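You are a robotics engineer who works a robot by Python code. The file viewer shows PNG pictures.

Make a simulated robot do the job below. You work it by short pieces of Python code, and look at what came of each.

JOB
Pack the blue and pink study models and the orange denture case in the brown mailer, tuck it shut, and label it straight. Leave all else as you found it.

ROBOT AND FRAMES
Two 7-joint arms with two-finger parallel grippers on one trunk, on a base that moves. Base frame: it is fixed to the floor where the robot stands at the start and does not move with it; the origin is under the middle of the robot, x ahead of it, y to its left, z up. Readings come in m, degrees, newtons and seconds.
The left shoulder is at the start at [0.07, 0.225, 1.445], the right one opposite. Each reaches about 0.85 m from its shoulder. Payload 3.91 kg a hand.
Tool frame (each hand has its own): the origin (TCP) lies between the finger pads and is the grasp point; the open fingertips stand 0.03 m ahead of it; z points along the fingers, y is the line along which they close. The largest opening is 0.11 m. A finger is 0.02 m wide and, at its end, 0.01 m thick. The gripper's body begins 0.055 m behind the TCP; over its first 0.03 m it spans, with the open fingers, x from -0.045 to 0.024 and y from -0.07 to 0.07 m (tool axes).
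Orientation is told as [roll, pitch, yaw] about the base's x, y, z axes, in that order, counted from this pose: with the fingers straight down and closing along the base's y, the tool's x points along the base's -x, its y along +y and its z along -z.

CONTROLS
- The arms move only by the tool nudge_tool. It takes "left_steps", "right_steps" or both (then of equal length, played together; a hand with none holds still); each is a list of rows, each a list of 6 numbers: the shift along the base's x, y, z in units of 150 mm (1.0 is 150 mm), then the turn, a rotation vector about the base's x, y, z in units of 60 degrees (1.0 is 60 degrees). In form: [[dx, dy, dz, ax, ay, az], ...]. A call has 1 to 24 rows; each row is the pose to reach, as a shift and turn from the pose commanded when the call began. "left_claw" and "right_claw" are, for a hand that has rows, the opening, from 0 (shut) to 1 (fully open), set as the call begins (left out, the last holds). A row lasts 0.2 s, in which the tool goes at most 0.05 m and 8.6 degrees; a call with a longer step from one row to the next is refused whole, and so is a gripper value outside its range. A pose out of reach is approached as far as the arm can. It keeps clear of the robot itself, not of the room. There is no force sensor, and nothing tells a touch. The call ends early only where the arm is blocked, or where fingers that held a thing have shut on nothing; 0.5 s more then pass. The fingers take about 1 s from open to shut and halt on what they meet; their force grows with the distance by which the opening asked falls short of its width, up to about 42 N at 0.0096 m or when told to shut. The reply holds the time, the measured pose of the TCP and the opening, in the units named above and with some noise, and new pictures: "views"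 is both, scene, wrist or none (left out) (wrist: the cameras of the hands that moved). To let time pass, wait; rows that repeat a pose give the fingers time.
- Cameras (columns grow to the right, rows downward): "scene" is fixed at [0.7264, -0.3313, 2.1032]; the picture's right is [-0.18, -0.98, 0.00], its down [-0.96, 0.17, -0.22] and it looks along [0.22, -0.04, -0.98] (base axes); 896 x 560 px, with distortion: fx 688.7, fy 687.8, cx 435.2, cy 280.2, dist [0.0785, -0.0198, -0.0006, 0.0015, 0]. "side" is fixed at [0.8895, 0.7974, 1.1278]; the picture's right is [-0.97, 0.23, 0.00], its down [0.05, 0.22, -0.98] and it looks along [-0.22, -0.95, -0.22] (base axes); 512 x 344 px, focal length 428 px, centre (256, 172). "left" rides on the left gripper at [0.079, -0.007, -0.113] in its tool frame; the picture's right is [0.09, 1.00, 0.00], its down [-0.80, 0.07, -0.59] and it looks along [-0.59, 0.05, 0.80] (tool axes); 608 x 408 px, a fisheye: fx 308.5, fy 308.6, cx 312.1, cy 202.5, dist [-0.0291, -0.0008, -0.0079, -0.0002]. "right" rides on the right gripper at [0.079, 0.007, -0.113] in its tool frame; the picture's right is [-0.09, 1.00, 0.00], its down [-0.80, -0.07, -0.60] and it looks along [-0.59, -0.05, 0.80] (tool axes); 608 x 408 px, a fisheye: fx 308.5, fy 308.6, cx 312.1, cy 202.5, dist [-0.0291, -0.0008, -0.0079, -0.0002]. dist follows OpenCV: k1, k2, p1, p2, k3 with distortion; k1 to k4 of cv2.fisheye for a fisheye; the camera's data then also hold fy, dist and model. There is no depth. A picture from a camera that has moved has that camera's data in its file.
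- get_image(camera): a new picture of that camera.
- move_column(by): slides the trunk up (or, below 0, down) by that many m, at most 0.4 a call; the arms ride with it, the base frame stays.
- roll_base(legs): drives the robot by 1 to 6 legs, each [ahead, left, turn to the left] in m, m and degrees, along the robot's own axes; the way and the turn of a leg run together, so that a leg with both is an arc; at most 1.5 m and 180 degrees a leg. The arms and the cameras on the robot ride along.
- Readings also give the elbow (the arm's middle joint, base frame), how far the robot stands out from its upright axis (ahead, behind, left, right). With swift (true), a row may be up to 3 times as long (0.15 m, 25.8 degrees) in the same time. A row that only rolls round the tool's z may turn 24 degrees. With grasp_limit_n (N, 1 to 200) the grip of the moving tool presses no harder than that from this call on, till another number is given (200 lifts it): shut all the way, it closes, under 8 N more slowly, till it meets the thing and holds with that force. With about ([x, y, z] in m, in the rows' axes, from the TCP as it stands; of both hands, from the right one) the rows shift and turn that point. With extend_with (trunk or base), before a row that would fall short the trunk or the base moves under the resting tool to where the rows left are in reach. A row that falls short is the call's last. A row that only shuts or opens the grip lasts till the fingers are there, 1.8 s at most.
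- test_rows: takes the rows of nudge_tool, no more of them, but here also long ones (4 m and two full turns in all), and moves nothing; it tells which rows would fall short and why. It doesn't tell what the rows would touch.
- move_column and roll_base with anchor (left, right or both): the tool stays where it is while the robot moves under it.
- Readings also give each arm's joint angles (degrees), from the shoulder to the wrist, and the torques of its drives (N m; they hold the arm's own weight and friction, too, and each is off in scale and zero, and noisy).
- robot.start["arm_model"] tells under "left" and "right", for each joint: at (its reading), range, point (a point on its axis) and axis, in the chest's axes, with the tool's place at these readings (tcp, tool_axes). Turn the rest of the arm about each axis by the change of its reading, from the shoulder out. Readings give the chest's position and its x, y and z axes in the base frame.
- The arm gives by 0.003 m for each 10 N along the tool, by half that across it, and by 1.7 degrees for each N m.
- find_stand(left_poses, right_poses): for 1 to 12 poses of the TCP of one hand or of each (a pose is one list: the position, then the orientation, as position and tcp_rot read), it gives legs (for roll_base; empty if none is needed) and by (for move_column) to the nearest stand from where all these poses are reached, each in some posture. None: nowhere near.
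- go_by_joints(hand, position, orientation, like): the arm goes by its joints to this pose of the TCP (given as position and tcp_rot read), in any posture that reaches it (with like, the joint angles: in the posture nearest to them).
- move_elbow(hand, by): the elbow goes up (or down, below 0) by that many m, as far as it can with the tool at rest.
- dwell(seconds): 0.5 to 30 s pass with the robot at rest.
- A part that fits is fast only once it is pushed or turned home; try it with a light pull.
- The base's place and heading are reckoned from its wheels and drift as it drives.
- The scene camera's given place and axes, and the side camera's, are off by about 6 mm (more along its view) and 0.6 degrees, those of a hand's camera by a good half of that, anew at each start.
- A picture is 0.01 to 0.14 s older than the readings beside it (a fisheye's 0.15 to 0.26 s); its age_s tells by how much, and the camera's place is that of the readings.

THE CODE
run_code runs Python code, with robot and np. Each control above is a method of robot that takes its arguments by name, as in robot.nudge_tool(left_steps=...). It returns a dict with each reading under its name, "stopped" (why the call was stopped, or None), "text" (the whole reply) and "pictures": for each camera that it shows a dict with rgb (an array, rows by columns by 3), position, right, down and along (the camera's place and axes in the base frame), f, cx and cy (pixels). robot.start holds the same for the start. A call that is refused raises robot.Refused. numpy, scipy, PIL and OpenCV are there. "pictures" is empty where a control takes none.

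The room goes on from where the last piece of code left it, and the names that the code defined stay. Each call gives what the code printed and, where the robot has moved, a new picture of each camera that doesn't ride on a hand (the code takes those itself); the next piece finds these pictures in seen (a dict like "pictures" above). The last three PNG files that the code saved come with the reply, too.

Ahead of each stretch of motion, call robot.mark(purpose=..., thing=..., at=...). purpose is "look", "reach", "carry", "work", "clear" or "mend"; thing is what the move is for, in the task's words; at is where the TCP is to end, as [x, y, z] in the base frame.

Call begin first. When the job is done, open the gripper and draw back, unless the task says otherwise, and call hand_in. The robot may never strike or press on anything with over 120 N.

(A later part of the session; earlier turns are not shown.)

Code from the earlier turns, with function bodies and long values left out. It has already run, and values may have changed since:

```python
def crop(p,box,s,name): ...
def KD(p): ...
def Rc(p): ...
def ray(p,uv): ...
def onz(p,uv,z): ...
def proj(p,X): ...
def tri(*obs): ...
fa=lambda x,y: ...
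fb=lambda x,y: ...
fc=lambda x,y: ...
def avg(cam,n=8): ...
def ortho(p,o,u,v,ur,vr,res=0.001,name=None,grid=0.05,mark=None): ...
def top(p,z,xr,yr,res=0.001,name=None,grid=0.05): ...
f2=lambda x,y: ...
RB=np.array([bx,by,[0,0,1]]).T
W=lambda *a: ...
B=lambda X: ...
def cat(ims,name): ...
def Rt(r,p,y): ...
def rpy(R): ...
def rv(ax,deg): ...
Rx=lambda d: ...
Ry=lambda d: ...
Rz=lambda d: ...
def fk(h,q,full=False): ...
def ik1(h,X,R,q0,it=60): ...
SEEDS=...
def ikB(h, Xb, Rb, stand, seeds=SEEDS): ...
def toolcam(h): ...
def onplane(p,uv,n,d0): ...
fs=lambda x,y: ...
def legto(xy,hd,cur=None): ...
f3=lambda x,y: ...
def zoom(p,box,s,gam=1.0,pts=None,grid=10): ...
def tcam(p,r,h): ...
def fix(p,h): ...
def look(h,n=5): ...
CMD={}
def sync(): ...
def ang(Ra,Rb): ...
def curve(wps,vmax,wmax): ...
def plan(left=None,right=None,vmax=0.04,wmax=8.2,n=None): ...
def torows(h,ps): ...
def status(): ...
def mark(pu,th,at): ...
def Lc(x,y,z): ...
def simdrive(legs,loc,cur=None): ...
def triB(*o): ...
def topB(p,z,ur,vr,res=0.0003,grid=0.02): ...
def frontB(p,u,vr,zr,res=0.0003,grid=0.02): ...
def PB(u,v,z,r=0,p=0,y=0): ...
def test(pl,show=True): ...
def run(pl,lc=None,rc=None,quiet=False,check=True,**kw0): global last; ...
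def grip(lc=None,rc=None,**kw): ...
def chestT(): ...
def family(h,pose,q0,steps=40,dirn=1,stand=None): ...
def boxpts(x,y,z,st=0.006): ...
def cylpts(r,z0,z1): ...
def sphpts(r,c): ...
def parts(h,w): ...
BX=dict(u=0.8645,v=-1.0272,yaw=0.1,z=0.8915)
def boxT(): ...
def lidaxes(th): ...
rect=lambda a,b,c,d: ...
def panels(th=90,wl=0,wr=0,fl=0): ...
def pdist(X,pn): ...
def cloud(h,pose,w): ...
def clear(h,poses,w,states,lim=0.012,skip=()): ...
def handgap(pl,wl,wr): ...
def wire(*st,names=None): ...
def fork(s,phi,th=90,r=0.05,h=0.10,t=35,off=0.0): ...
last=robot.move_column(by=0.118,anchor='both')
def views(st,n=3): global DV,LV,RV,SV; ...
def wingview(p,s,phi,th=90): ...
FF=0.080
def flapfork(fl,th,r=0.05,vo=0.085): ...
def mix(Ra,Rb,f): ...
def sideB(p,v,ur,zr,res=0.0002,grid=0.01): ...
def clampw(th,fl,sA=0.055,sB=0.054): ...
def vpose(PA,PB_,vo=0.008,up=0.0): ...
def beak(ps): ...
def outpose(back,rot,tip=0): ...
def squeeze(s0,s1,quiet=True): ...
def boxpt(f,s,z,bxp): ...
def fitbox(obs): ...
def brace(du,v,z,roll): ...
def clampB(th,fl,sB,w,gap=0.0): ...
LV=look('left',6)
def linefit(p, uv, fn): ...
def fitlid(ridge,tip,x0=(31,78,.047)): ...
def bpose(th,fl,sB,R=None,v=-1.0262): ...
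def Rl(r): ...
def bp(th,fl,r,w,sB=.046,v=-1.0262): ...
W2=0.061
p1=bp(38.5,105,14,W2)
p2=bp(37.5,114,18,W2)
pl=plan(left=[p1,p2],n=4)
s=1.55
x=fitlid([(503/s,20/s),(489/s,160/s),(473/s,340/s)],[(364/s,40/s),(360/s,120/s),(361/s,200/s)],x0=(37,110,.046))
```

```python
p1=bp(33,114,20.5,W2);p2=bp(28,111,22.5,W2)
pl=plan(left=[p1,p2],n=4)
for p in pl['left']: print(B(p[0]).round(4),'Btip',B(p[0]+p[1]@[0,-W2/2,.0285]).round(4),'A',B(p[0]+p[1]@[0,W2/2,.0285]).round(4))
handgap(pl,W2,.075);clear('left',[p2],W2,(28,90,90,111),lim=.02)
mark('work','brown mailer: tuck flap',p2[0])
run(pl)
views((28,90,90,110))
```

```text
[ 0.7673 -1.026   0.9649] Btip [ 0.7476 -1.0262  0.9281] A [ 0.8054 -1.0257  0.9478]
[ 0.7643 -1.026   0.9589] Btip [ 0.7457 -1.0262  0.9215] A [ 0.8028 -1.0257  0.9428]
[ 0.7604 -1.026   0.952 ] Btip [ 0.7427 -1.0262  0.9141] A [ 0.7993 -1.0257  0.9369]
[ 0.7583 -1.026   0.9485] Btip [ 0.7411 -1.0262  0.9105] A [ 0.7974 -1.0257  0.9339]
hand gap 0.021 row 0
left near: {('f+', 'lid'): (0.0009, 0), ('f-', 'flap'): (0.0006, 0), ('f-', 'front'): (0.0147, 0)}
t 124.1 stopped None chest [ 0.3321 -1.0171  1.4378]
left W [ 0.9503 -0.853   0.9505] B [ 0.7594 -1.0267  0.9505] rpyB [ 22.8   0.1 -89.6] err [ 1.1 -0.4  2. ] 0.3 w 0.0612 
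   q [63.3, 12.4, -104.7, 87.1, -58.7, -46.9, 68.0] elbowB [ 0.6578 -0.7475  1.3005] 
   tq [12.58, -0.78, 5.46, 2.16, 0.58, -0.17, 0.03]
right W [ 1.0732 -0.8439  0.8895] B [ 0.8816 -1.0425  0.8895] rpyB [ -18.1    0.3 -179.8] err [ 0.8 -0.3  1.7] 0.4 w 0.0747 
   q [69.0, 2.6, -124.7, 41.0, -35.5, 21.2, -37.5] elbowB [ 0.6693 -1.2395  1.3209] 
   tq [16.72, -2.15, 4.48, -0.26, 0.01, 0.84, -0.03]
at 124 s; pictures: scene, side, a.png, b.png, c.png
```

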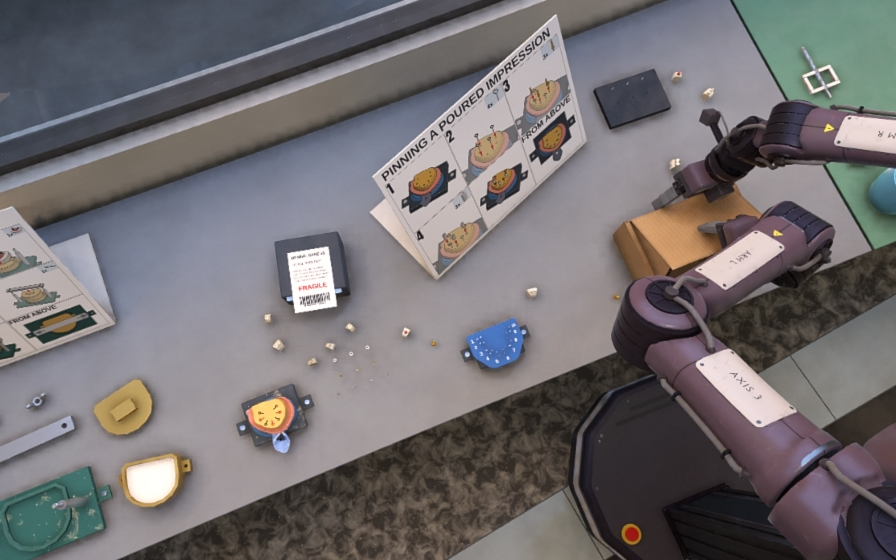

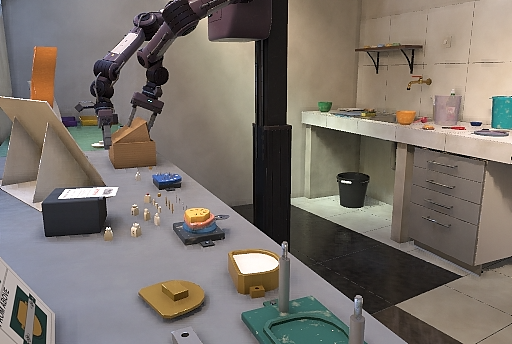

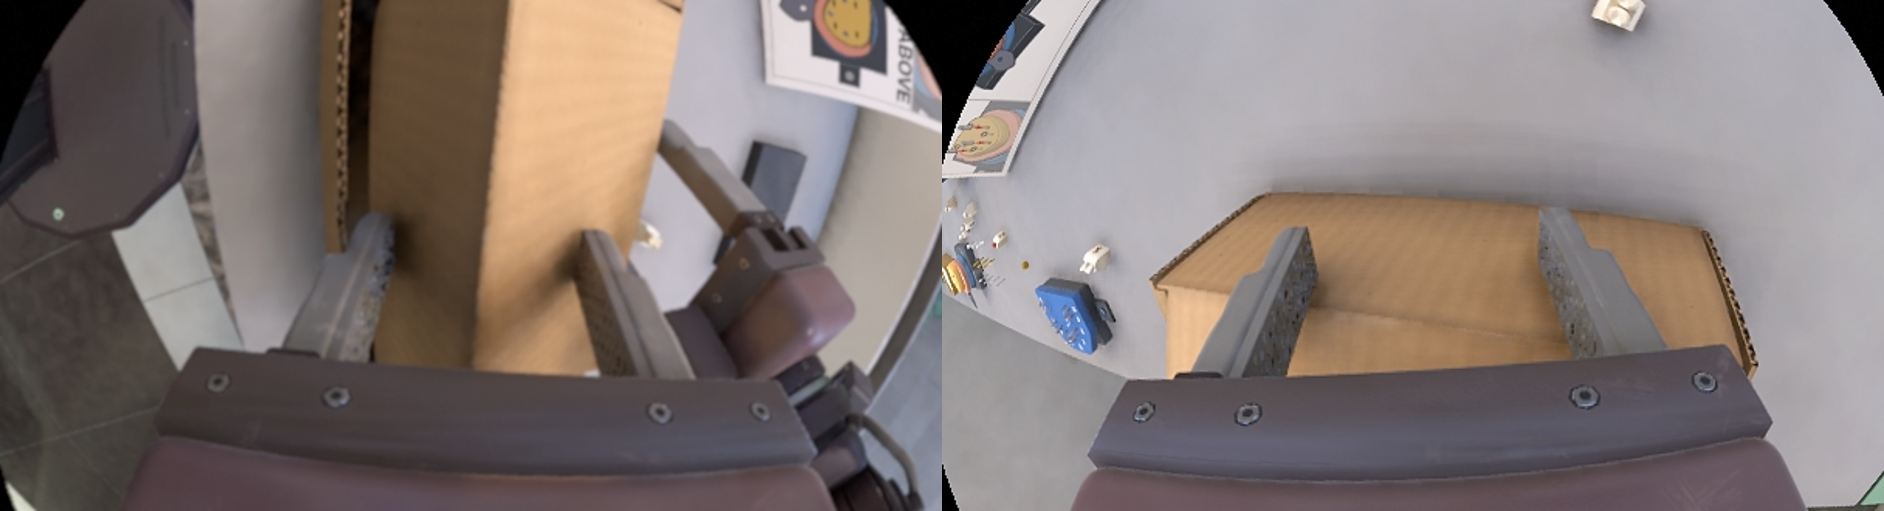

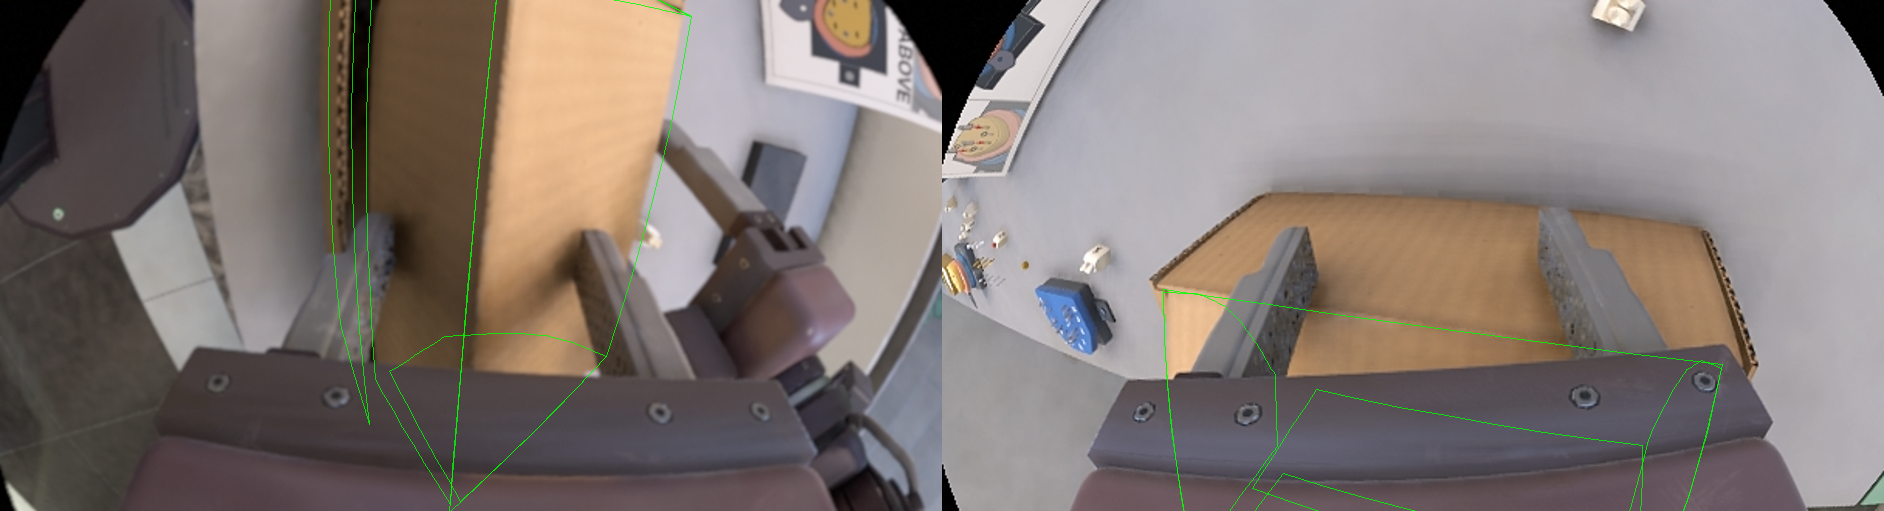

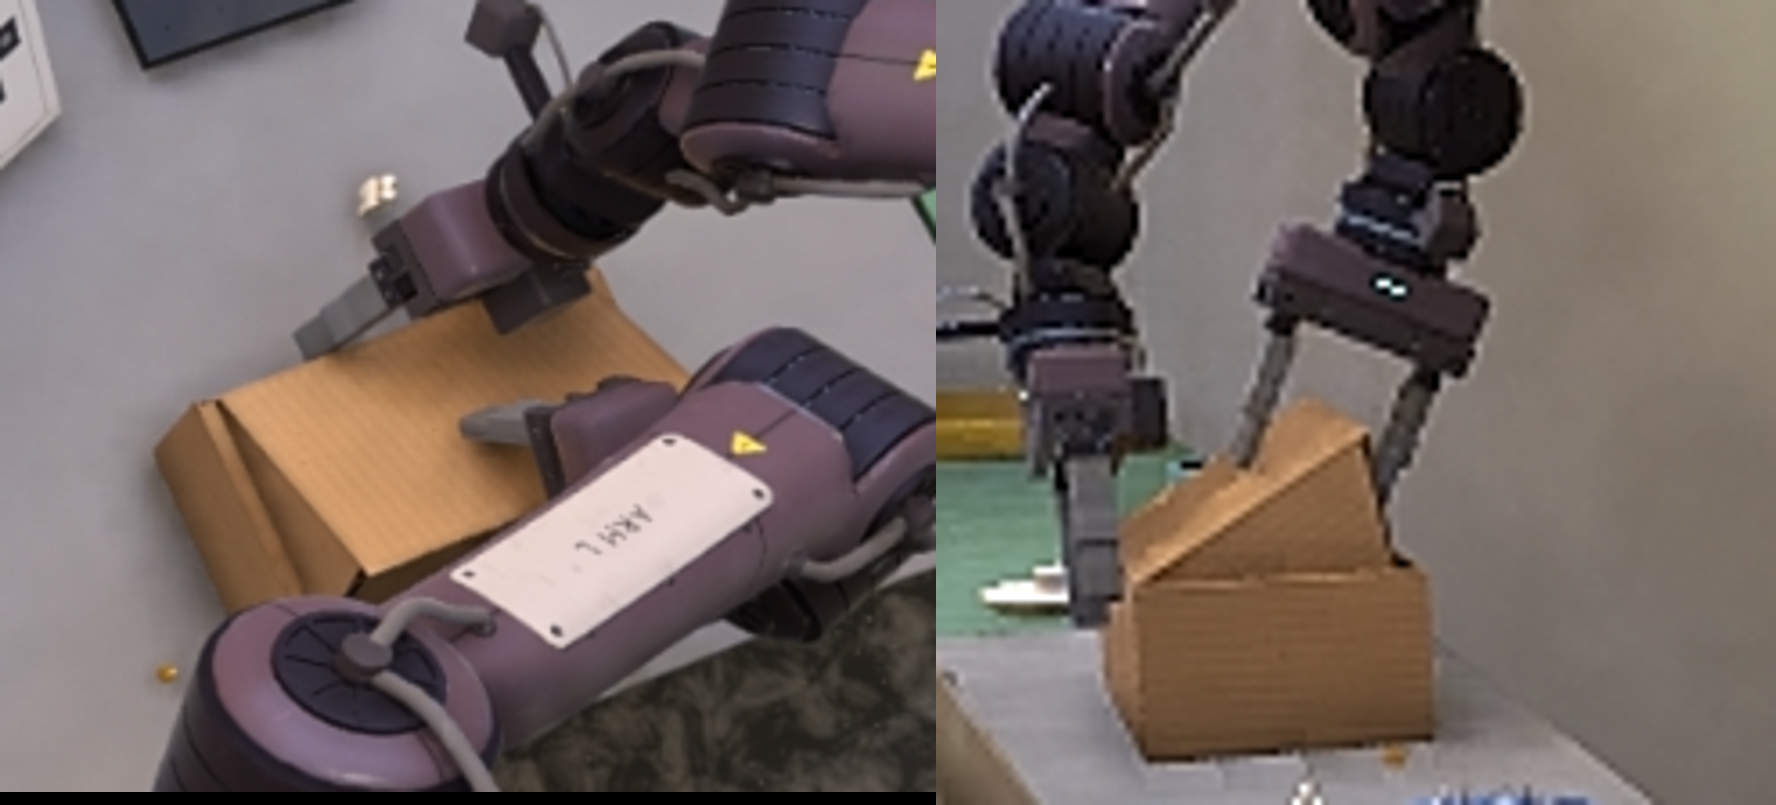

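```python
print([j['range'] for j in robot.start['arm_model']['left']['joints']] if 'joints' in robot.start['arm_model']['left'] else robot.start['arm_model']['left'].keys())
def Rh(yaw,tilt,camleft=True):
    # tool pointing along world yaw, tilted down; closing in the vertical plane
    z=Rz(yaw)@np.array([np.cos(np.radians(tilt)),0,-np.sin(np.radians(tilt))]);x=Rz(yaw)@np.array([0,1.,0])*(1 if camleft else -1)
    return np.array([x,np.cross(z,x),z]).T
def tipose(tip,R): return (np.array(tip)-R[:,2]*.029,R)
for cl in (True,False):
    g=tipose((.996,-.154,.878),Rh(0,20,cl));p=tipose(W(.801,-.993,.915),Rh(11.6-90,13,cl))
    r1=PB(.80,-1.075,.922,0,0,90);r2=PB(.80,-.985,.922,0,0,90)
    f=lambda p:[*map(float,p[0]),*map(float,rpy(p[1]))]
    print(cl,robot.find_stand(left_poses=[f(g),f(p)],right_poses=[f(r1),f(r2)])['text'])
```

```text
dict_keys(['at', 'range', 'point', 'axis', 'slides', 'tcp', 'tool_axes'])
True legs: [[0.075, 0.15, 0.0]]
by: -0.2
False legs: [[0.075, 0.15, 0.0]]
by: -0.2
at 124 s; pictures: scene, side
```

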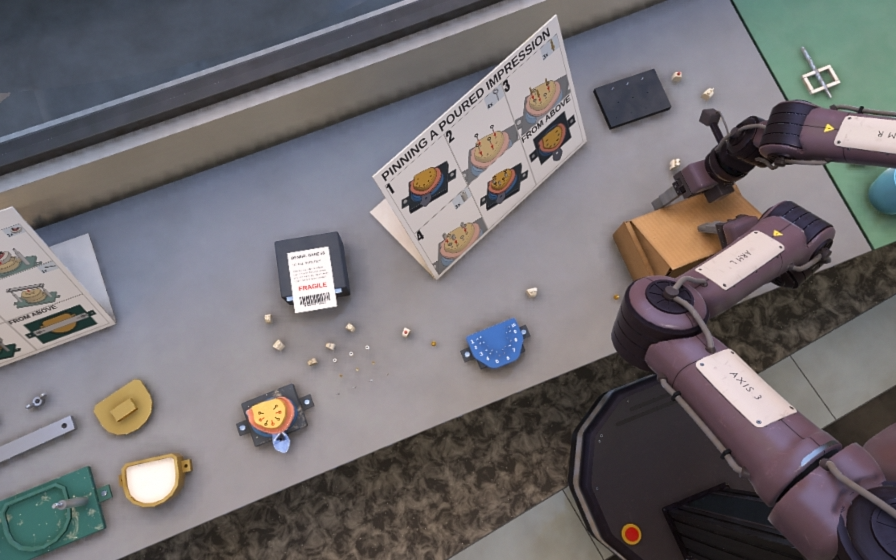

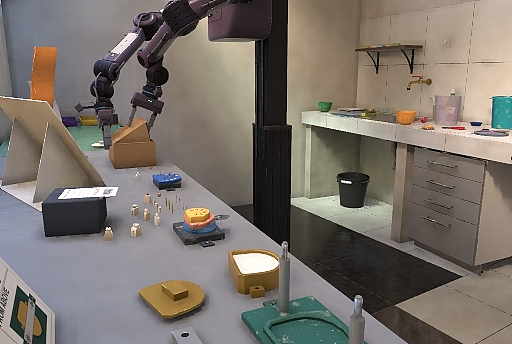

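```python
print(robot.start['arm_model']['left']['range']); print(robot.start['arm_model']['right']['range']); print(len(SEEDS))
import time;t0=time.time()
for st in [(.40,-.85,1.24,0),(.36,-.80,1.22,0),(.33,-.75,1.2,0),(.40,-.78,1.28,0),(.36,-.80,1.14,0)]:
    print('stand',st)
    for cl in (True,False):
        g=tipose((.996,-.154,.878),Rh(0,22,cl));p=tipose(W(.801,-.993,.915),Rh(11.6-90,13,cl))
        print('  camleft',cl,[ikB('left',B(x[0]),RB.T@x[1],st) for x in (g,p)])
print(time.time()-t0)
```

```text
[[-66.0, 170.0], [-23.0, 147.0], [-147.0, 147.0], [2.0, 144.0], [-84.0, 84.0], [-115.0, 115.0], [-172.0, 172.0]]
[[-66.0, 170.0], [-23.0, 147.0], [-147.0, 147.0], [2.0, 144.0], [-84.0, 84.0], [-115.0, 115.0], [-172.0, 172.0]]
6
stand (0.4, -0.85, 1.24, 0)
  camleft True [(array([ 15.,  86., -65.,  87.,  27.,  11.,  -6.]), np.float64(0.0), 57), (array([ 30.,  31., -60.,  99., -35.,  12., -58.]), np.float64(0.0), 45)]
  camleft False [(array([-10.,  30.,  36.,  83., -52.,  -1., 112.]), np.float64(0.0), 32), (array([ 27.,  29., -56.,  98., -38.,  11., 121.]), np.float64(0.0), 46)]
stand (0.36, -0.8, 1.22, 0)
  camleft True [(array([ 42.,  84., -85.,  92.,  20.,   3.,  -8.]), np.float64(0.0), 52), (array([ 57.,  26., -90.,  91., -11.,  17., -37.]), np.float64(0.0), 49)]
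  camleft False [(array([ -4.,  25.,  33.,  88., -50., -11., 113.]), np.float64(0.0), 34), (array([ 33.,  18., -55.,  88., -43.,   9., 120.]), np.float64(0.0), 41)]
stand (0.33, -0.75, 1.2, 0)
  camleft True [(array([ -8.,  41.,  11.,  95., -29.,  -8., -48.]), np.float64(0.0), 49), (array([ 62.,  16., -91.,  81., -11.,  18., -32.]), np.float64(0.0), 39)]
  camleft False [(array([  1.,  19.,  29.,  93., -48., -20., 112.]), np.float64(0.0), 36), (array([ 39.,   8., -55.,  77., -44.,   7., 120.]), np.float64(0.0), 31)]
stand (0.4, -0.78, 1.28, 0)
  camleft True [(array([ 16.,  79., -68.,  91.,  28.,   3., -13.]), np.float64(0.0), 53), (array([ 49.,  22., -93.,  87.,  -7.,  16., -44.]), np.float64(0.0), 45)]
  camleft False [(array([-13.,  22.,  30.,  89., -43.,  -4., 108.]), np.float64(0.0), 41), (array([ 28.,  16., -60.,  85., -36.,   9., 114.]), np.float64(0.0), 39)]
stand (0.36, -0.8, 1.14, 0)
  camleft True [(array([-20.,  55.,  22., 101., -30.,  -2., -34.]), np.float64(0.0), 43), (array([ 43.,  23., -59.,  98., -39.,   7., -44.]), np.float64(0.0), 45)]
  camleft False [(array([ -1.,  28.,  36.,  97., -58., -17., 124.]), np.float64(0.0), 26), (array([ 36.,  18., -49.,  97., -48.,   3., 130.]), np.float64(0.0), 36)]
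2.1723251342773438
at 124 s; pictures: none, as the robot has not moved
```

```python
BX['u']=0.8712
A0=B(CMD['left'][0]+CMD['left'][1]@[0,W2/2,.0285]);o=lidaxes(0)[0]
rA=np.hypot(A0[0]-o[0],A0[2]-o[2]);print(rA,np.degrees(np.arctan2(A0[2]-o[2],o[0]-A0[0])))
def ap(th,r,dz=0):
    o,a,n,l=lidaxes(th);A=o+a*rA-n*.0014;A[1]=A0[1];A[2]+=dz;R=Rl(r)
    return (W(A)-R@[0,W2/2,.0285],R)
seq=[(27.5,19,0),(25,13.5,0),(21,8,0),(16,3.5,-.0005),(10.5,0.5,-.001),(5.5,-1.5,-.002),(1.8,-2.5,-.003),(0,-3,-.0035)]
Ls=[ap(*s) for s in seq]
r0=B(CMD['right'][0]);RH=PB(.865,-1.125,1.01,-18,0,180)
Rs=plan(right=[(W(r0+[.008,-.012,.03]),CMD['right'][1]),RH],n=len(Ls))['right']
pl={'left':Ls,'right':Rs}
for p in Ls: print(B(p[0]).round(4),'Btip',B(p[0]+p[1]@[0,-W2/2,.0285]).round(4),'A',B(p[0]+p[1]@[0,W2/2,.0285]).round(4))
sts=[(s[0],90,90,f) for s,f in zip(seq,[108,107,106,104,100,95,92,90])]
handgap(pl,W2,.075);clear('left',Ls,W2,sts,lim=.02);clear('right',Rs,.075,sts,lim=.02);test(pl)
```

```text
0.08522482318753326 30.04849809455481
[ 0.7581 -1.026   0.9488] Btip [ 0.7386 -1.0262  0.9119] A [ 0.7963 -1.0257  0.9318]
[ 0.7582 -1.026   0.9491] Btip [ 0.7352 -1.0262  0.9142] A [ 0.7946 -1.0257  0.9285]
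[ 0.758 -1.026  0.947] Btip [ 0.7317 -1.0262  0.9146] A [ 0.7921 -1.0257  0.923 ]
[ 0.7575 -1.026   0.9421] Btip [ 0.7288 -1.0262  0.9118] A [ 0.7897 -1.0257  0.9155]
[ 0.7569 -1.026   0.9353] Btip [ 0.7267 -1.0262  0.9066] A [ 0.7877 -1.0257  0.9071]
[ 0.7568 -1.026   0.9281] Btip [ 0.7255 -1.0262  0.9004] A [ 0.7865 -1.0257  0.8988]
[ 0.7568 -1.026   0.9221] Btip [ 0.7251 -1.0262  0.8949] A [ 0.7861 -1.0257  0.8923]
[ 0.757  -1.026   0.9192] Btip [ 0.7251 -1.0262  0.8923] A [ 0.786  -1.0257  0.8891]
hand gap 0.036 row 0
left near: {('f+', 'lid'): (-0.0014, 7), ('f-', 'flap'): (0.0001, 0), ('f-', 'front'): (0.0034, 7), ('f-', 'lid'): (0.0055, 7)}
right near: {('f+', 'lid'): (0.0018, 0), ('f+', 'back'): (0.0017, 0), ('f-', 'lid'): (0.0017, 0), ('f-', 'back'): (0.0016, 0)}
8 rows: every row is in reach
at 124 s; pictures: scene, side
```

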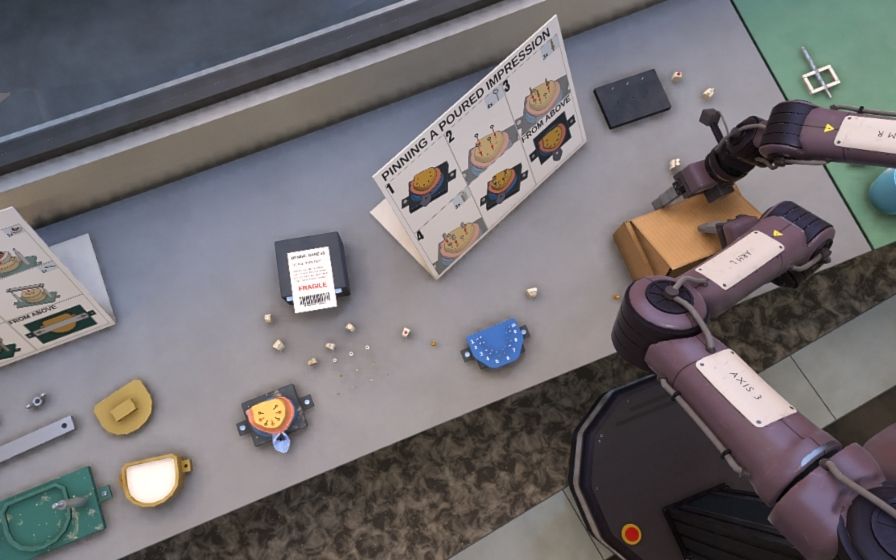

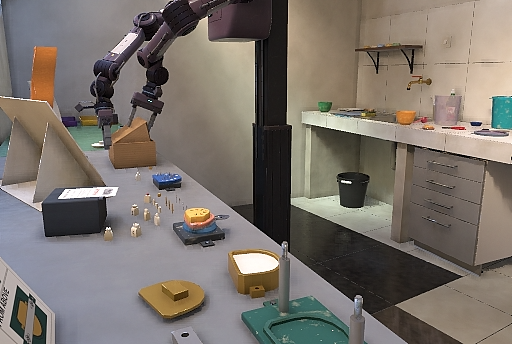

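```python
def zerr(h): return last[h+'_position'][2]-CMD[h][0][2]
mark('work','brown mailer: press lid shut',Ls[-1][0])
Rs=plan(right=[(W(r0+[.008,-.012,.03]),CMD['right'][1]),RH],n=5)['right']
run({'left':[ap(28,20.5),ap(26.5,16.5),ap(24,11.5),ap(21,7.5),ap(19,5.5)],'right':Rs})
assert zerr('left')<.0045
run({'left':[ap(16,3.3,-.0005),ap(11,.5,-.001),ap(7.5,-1,-.0015)]})
assert zerr('left')<.0045
run({'left':[ap(4.5,-2,-.002),ap(1.5,-2.7,-.003),ap(0,-3,-.0035)]})
views((0,90,90,90))
```

```text
t 126.4 stopped None chest [ 0.3309 -1.0175  1.4376]
left W [ 0.9502 -0.8527  0.9474] B [ 0.7593 -1.0263  0.9474] rpyB [  6.    0.1 -89.7] err [ 1.4 -0.1  1.7] 0.5 w 0.061 
   q [63.7, 9.9, -98.8, 76.7, -67.8, -27.7, 64.2] elbowB [ 0.661  -0.7601  1.3072] 
   tq [12.76, -1.69, 5.01, 2.11, -0.08, 0.32, 0.03]
right W [ 1.0732 -0.927   1.0104] B [ 0.8649 -1.1239  1.0104] rpyB [-18.2   0.2 180. ] err [-0.3  1.1  0.4] 0.3 w 0.0746 
   q [86.7, 27.6, -119.9, 77.0, -43.7, 14.6, -36.3] elbowB [ 0.6685 -1.3647  1.4146] 
   tq [18.85, 0.09, 7.91, -1.3, 0.5, 0.15, 0.04]
t 127.6 stopped None chest [ 0.3308 -1.0179  1.4376]
left W [ 0.9493 -0.853   0.9326] B [ 0.7584 -1.0265  0.9326] rpyB [ -1.   -0.3 -89.2] err [ 1.6 -0.2  1.4] 0.4 w 0.0609 
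   q [62.4, 7.3, -97.7, 68.5, -69.1, -20.6, 59.8] elbowB [ 0.6566 -0.7724  1.2982] 
   tq [13.59, -1.46, 5.09, 2.27, -0.04, 0.24, 0.0]
right W [ 1.0727 -0.927   1.0087] B [ 0.8644 -1.1238  1.0087] rpyB [-18.2   0.3 180. ] err [-0.8  1.1 -1.3] 0.4 w 0.0746 
   q [86.6, 27.6, -119.9, 76.9, -43.7, 14.5, -36.3] elbowB [ 0.6685 -1.3647  1.4146] 
   tq [19.45, 0.63, 7.94, -0.95, 0.55, 0.12, 0.02]
t 128.5 stopped None chest [ 0.3309 -1.0178  1.4376]
left W [ 0.9496 -0.8534  0.9195] B [ 0.7586 -1.0269  0.9195] rpyB [ -2.9  -0.1 -89.7] err [ 1.8 -0.6  0.3] 0.2 w 0.0609 
   q [61.4, 5.7, -98.1, 64.0, -68.6, -18.4, 56.9] elbowB [ 0.6588 -0.7825  1.2919] 
   tq [13.97, -1.6, 4.91, 2.09, 0.03, 0.31, -0.02]
right W [ 1.0729 -0.927   1.0088] B [ 0.8646 -1.1238  1.0088] rpyB [-18.2   0.3 180. ] err [-0.6  1.1 -1.2] 0.4 w 0.0746 
   q [86.6, 27.6, -119.9, 76.9, -43.7, 14.6, -36.3] elbowB [ 0.6685 -1.3647  1.4146] 
   tq [19.04, 0.2, 7.91, -0.89, 0.58, 0.13, 0.04]
at 128 s; pictures: scene, side, a.png, b.png, c.png
```

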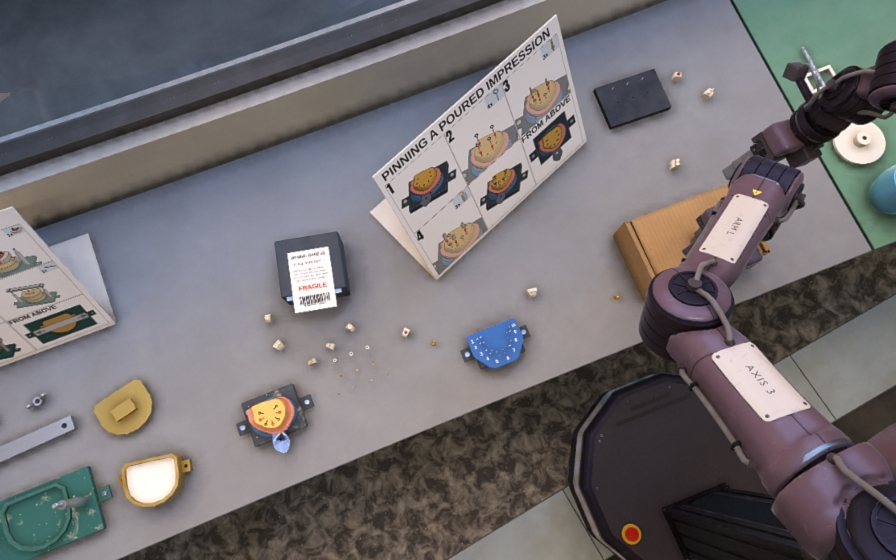

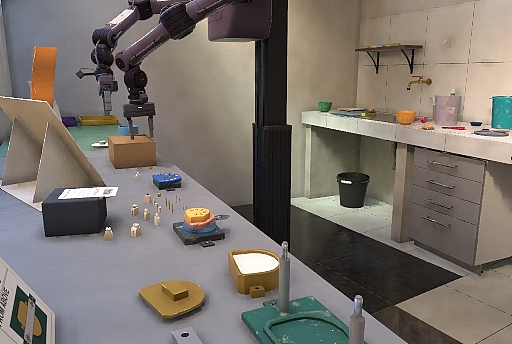

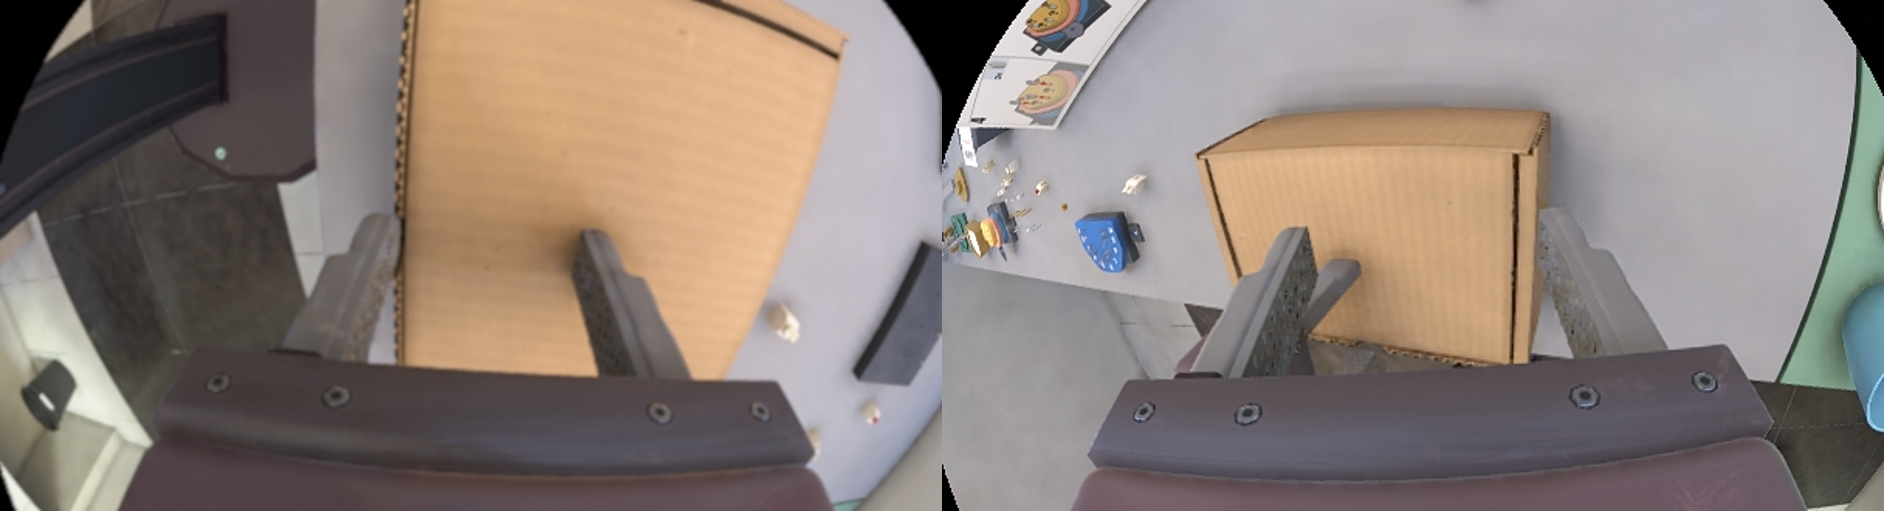

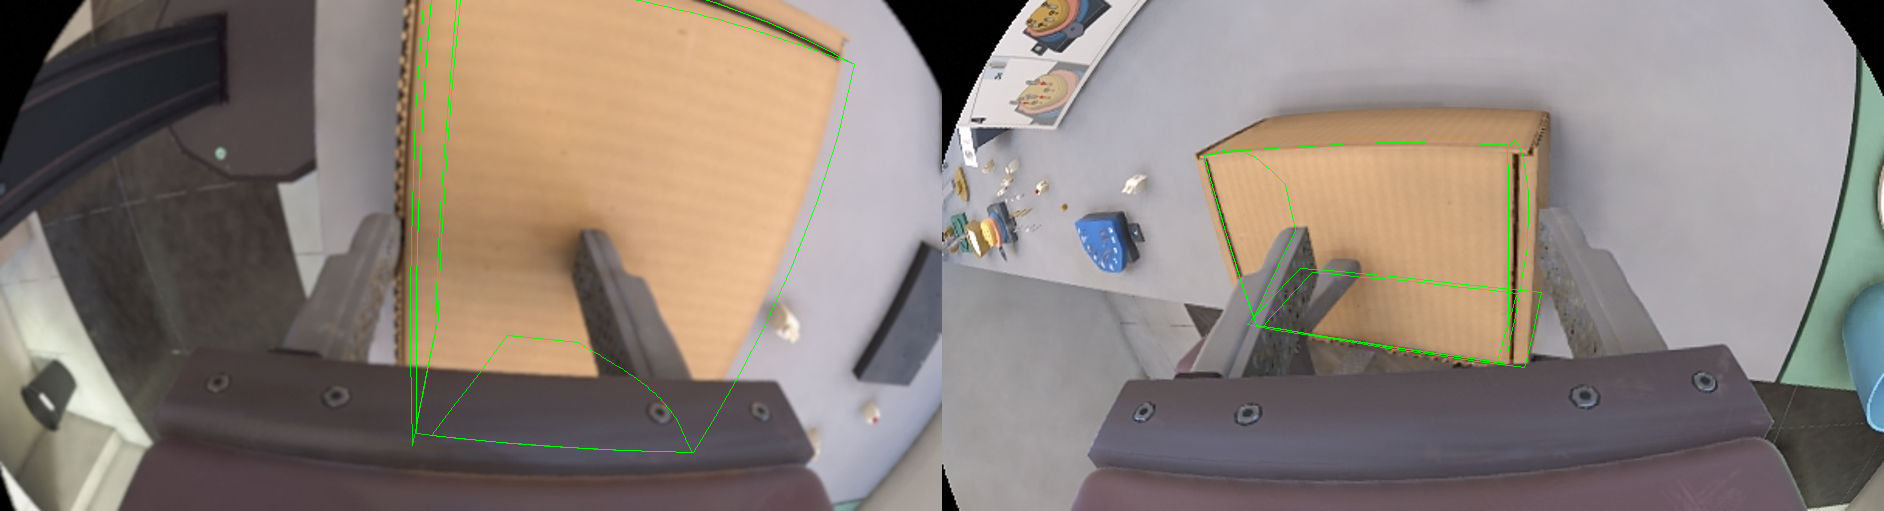

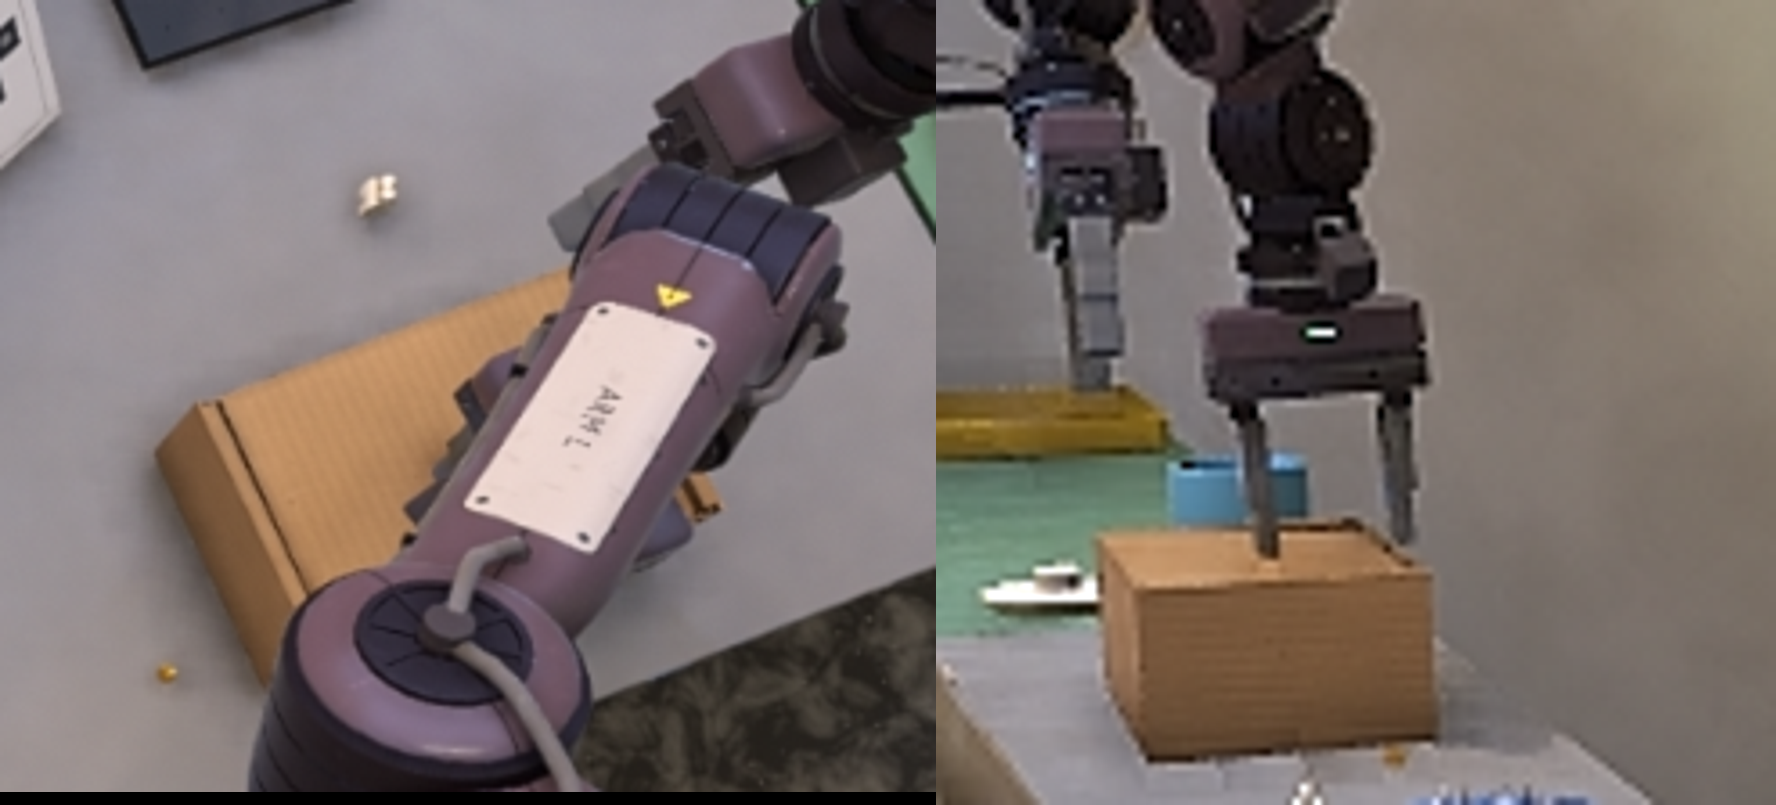

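```python
l0=B(CMD['left'][0])
Lup=(W(.765,-.88,1.03),Rl(25))
pl=plan(left=[(W(l0+[0,.008,.035]),Rl(1)),Lup])
handgap(pl,W2,.075);clear('left',pl['left'],W2,(0,90,90,90),lim=.01)
mark('clear','brown mailer',Lup[0])
run(pl)
BX['u']=.8682
views((0,90,90,90))
```

```text
hand gap 0.046 row 0
left near: {}
t 130.4 stopped None chest [ 0.3315 -1.0166  1.4377]
left W [ 0.9282 -0.7082  1.0291] B [ 0.7668 -0.8804  1.0291] rpyB [ 24.8   0.1 -89.6] err [ 1.9  0.  -0.9] 0.2 w 0.0609 
   q [70.4, 43.9, -100.6, 113.6, -59.8, -45.2, 60.3] elbowB [ 0.6073 -0.5981  1.3569] 
   tq [12.5, 1.74, 6.03, 2.41, 0.2, -0.35, 0.09]
right W [ 1.0733 -0.9262  1.0101] B [ 0.8651 -1.1231  1.0101] rpyB [-18.2   0.2 180. ] err [-0.2  1.9  0.1] 0.3 w 0.0746 
   q [86.7, 27.6, -119.9, 76.9, -43.8, 14.6, -36.3] elbowB [ 0.6685 -1.3647  1.4146] 
   tq [19.19, 0.54, 7.96, -0.86, 0.57, 0.1, 0.04]
at 130 s; pictures: scene, side, a.png, b.png, c.png
```

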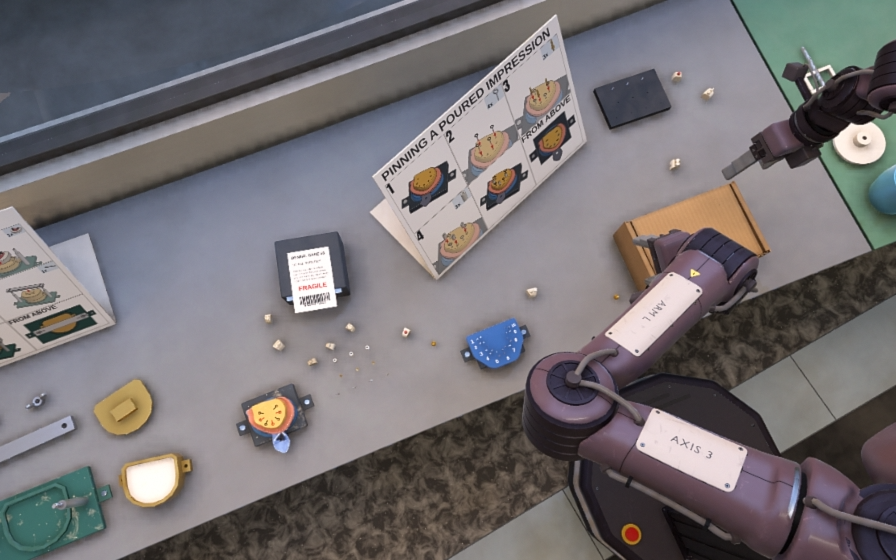

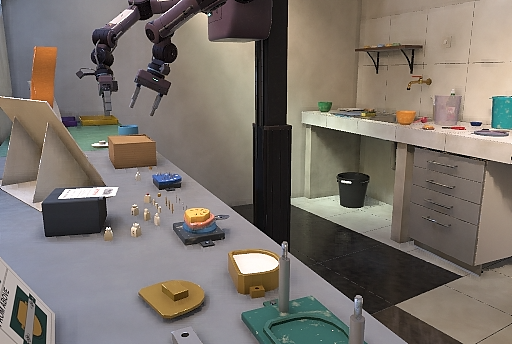

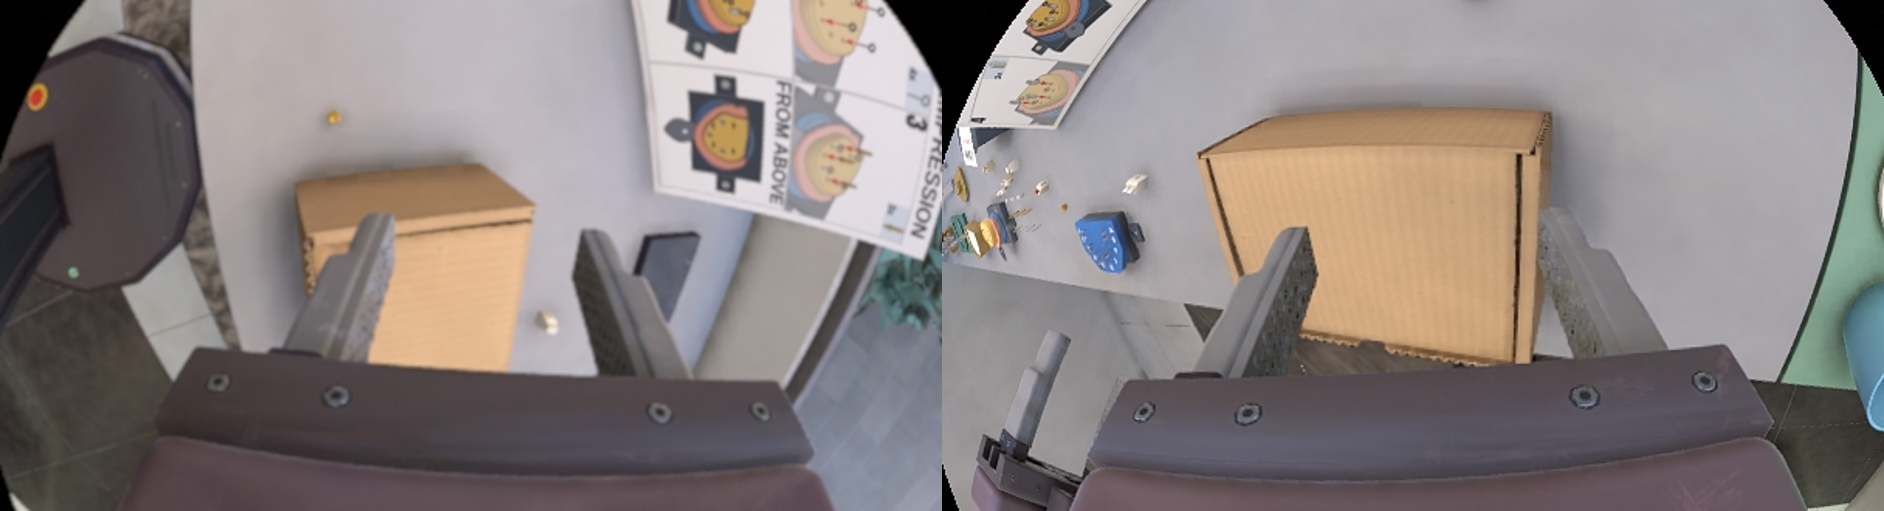

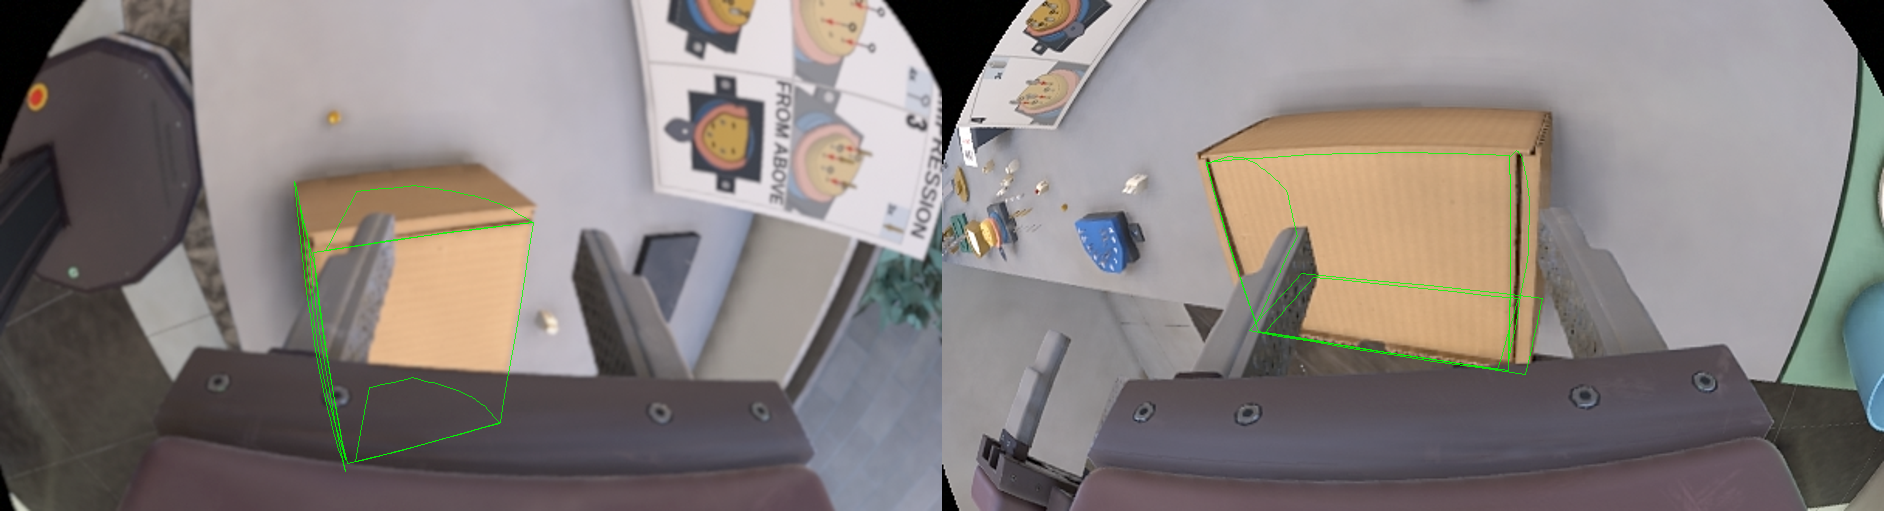

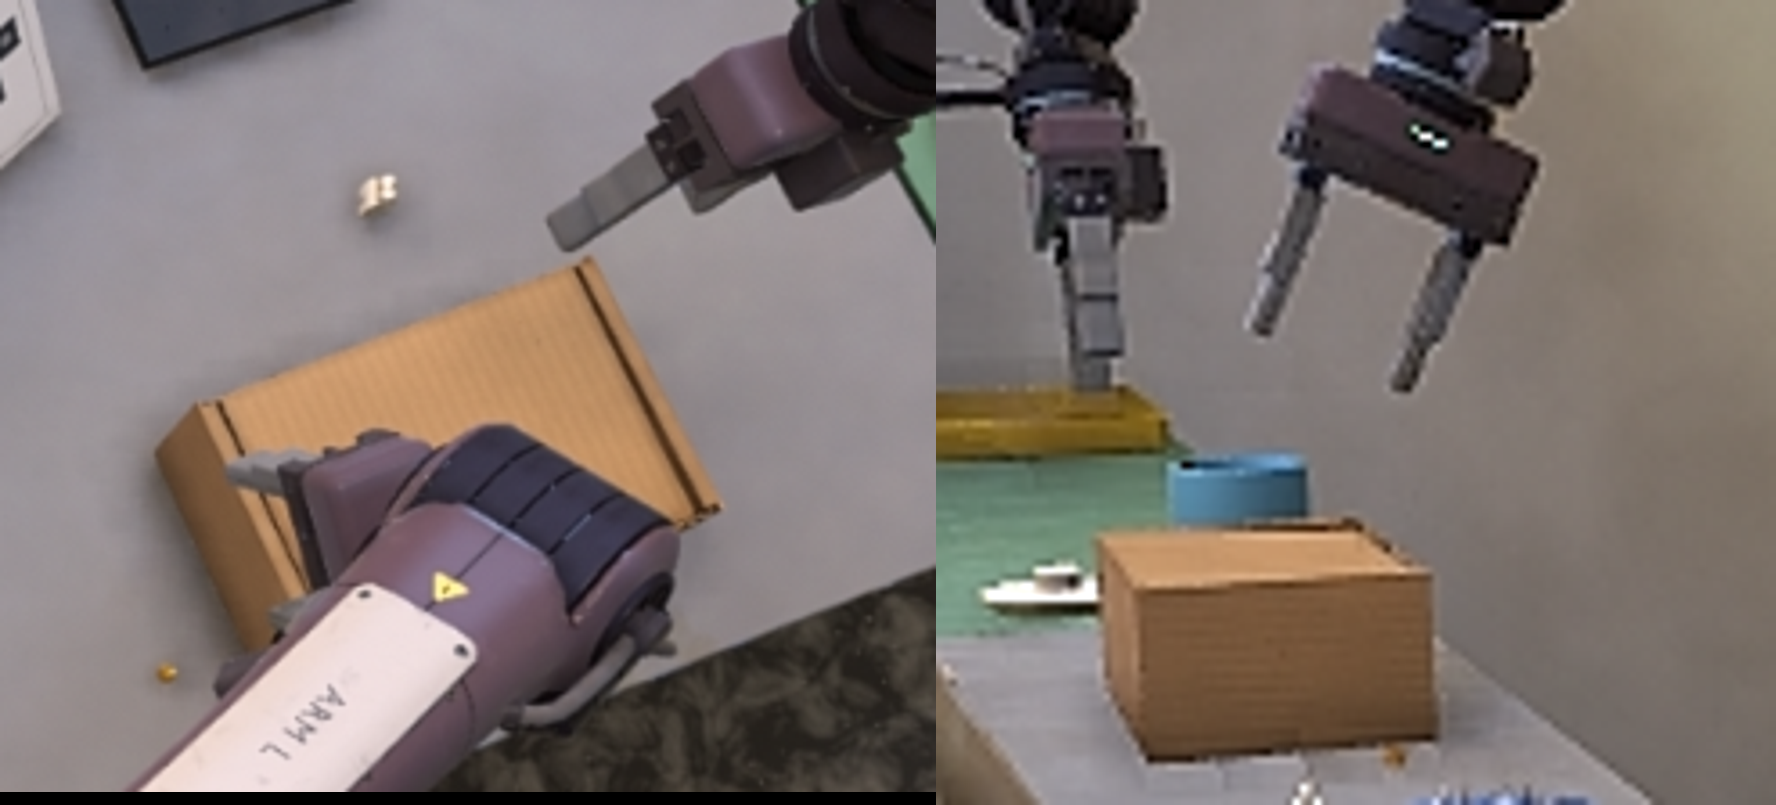

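```python
SV=avg('scene',12);DV=avg('side',12)
cat([zoom(SV,(235,215,445,420),4.6,grid=0),zoom(DV,(30,165,200,255),6,grid=0)],'a.png')
qL=last['left_joint_angles'] if 'left_joint_angles' in last else None
print([k for k in last if k not in('text','pictures')])
for st in [(.39,-.82,1.26,0),(.39,-.80,1.30,0),(.36,-.78,1.28,0),(.42,-.80,1.33,0),(.34,-.76,1.28,0)]:
    print('stand',st)
    g=tipose((.996,-.154,.878),Rh(0,22));p=tipose(W(.80,-.993,.91),Rh(11.6-90,12))
    def ik(h,x):
        q,e,m=ikB(h,B(x[0]),RB.T@x[1],st);return (q.astype(int).tolist(),float(e),m)
    print('  L',[ik('left',x) for x in (g,p)])
    print('  R',[ik('right',x) for x in (RH,PB(.80,-1.075,.92,0,0,180),PB(.80,-.99,.92,0,0,180))])
    print('  R90',[ik('right',x) for x in (PB(.80,-1.075,.92,0,0,90),PB(.80,-.98,.92,0,0,90))])
```

```text
['stopped', 'clock', 'left_position', 'left_tcp_rot', 'left_gripper_width', 'left_joint angles', 'left_joint torques', 'left_elbow', 'right_position', 'right_tcp_rot', 'right_gripper_width', 'right_joint angles', 'right_joint torques', 'right_elbow', "left joints allow a turn about the tool's z of", 'trunk travel left (down, up)', 'robot x, y, heading', 'stands out', 'chest position', 'chest axes']
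stand (0.39, -0.82, 1.26, 0)
  L [([17, 82, -66, 87, 26, 8, -10], 0.0, 57), ([50, 29, -92, 92, -8, 19, -43], 0.0, 52)]
  R [([124, -10, 134, 100, 68, 24, 12], 0.0, 13), ([93, 59, -110, 114, -74, -5, -36], 0.0, 10), ([96, 43, -113, 114, -71, -3, -21], 0.0, 13)]
  R90 [([93, 59, -109, 114, -74, -5, 54], 0.0, 10), ([96, 41, -113, 114, -71, -3, 71], 0.0, 13)]
stand (0.39, -0.8, 1.3, 0)
  L [([17, 75, -68, 83, 28, 7, -13], 0.0, 56), ([48, 23, -94, 83, -6, 22, -46], 0.0, 46)]
  R [([116, -8, 132, 96, 69, 20, 11], 0.0, 15), ([83, 61, -104, 110, -72, -10, -43], 0.0, 12), ([87, 47, -109, 110, -70, -9, -28], 0.0, 14)]
  R90 [([82, 61, -104, 110, -72, -10, 47], 0.0, 12), ([87, 45, -109, 110, -70, -9, 64], 0.0, 14)]
stand (0.36, -0.78, 1.28, 0)
  L [([22, 74, -68, 85, 22, 4, -14], 0.0, 59), ([52, 19, -93, 78, -7, 23, -42], 0.0, 42)]
  R [([116, -3, 132, 87, 71, 25, 15], 0.0, 13), ([88, 60, -106, 104, -73, -5, -47], 0.0, 11), ([91, 47, -110, 106, -71, -4, -32], 0.0, 13)]
  R90 [([88, 61, -106, 104, -73, -5, 43], 0.0, 11), ([91, 46, -110, 106, -71, -4, 59], 0.0, 13)]
stand (0.42, -0.8, 1.33, 0)
  L [([13, 73, -70, 81, 33, 8, -13], 0.0, 51), ([43, 22, -95, 82, -4, 21, -50], 0.0, 45)]
  R [([113, -9, 133, 101, 67, 15, 5], 0.0, 14), ([73, 64, -100, 112, -69, -16, -44], 0.0, 15), ([79, 49, -107, 113, -69, -16, -28], 0.0, 15)]
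  R90 [([72, 64, -99, 112, -70, -16, 46], 0.0, 14), ([79, 47, -107, 112, -70, -16, 64], 0.0, 14)]
stand (0.34, -0.76, 1.28, 0)
  L [([38, 72, -85, 84, 24, 0, -11], 0.0, 60), ([53, 13, -94, 71, -6, 25, -40], 0.0, 36)]
  R [([114, 1, 132, 79, 72, 27, 18], 0.0, 12), ([88, 60, -106, 99, -73, -3, -51], 0.0, 11), ([91, 48, -110, 102, -71, -3, -37], 0.0, 13)]
  R90 [([88, 60, -106, 99, -73, -4, 38], 0.0, 11), ([91, 47, -110, 102, -71, -3, 54], 0.0, 13)]
at 130 s; pictures: a.png
```

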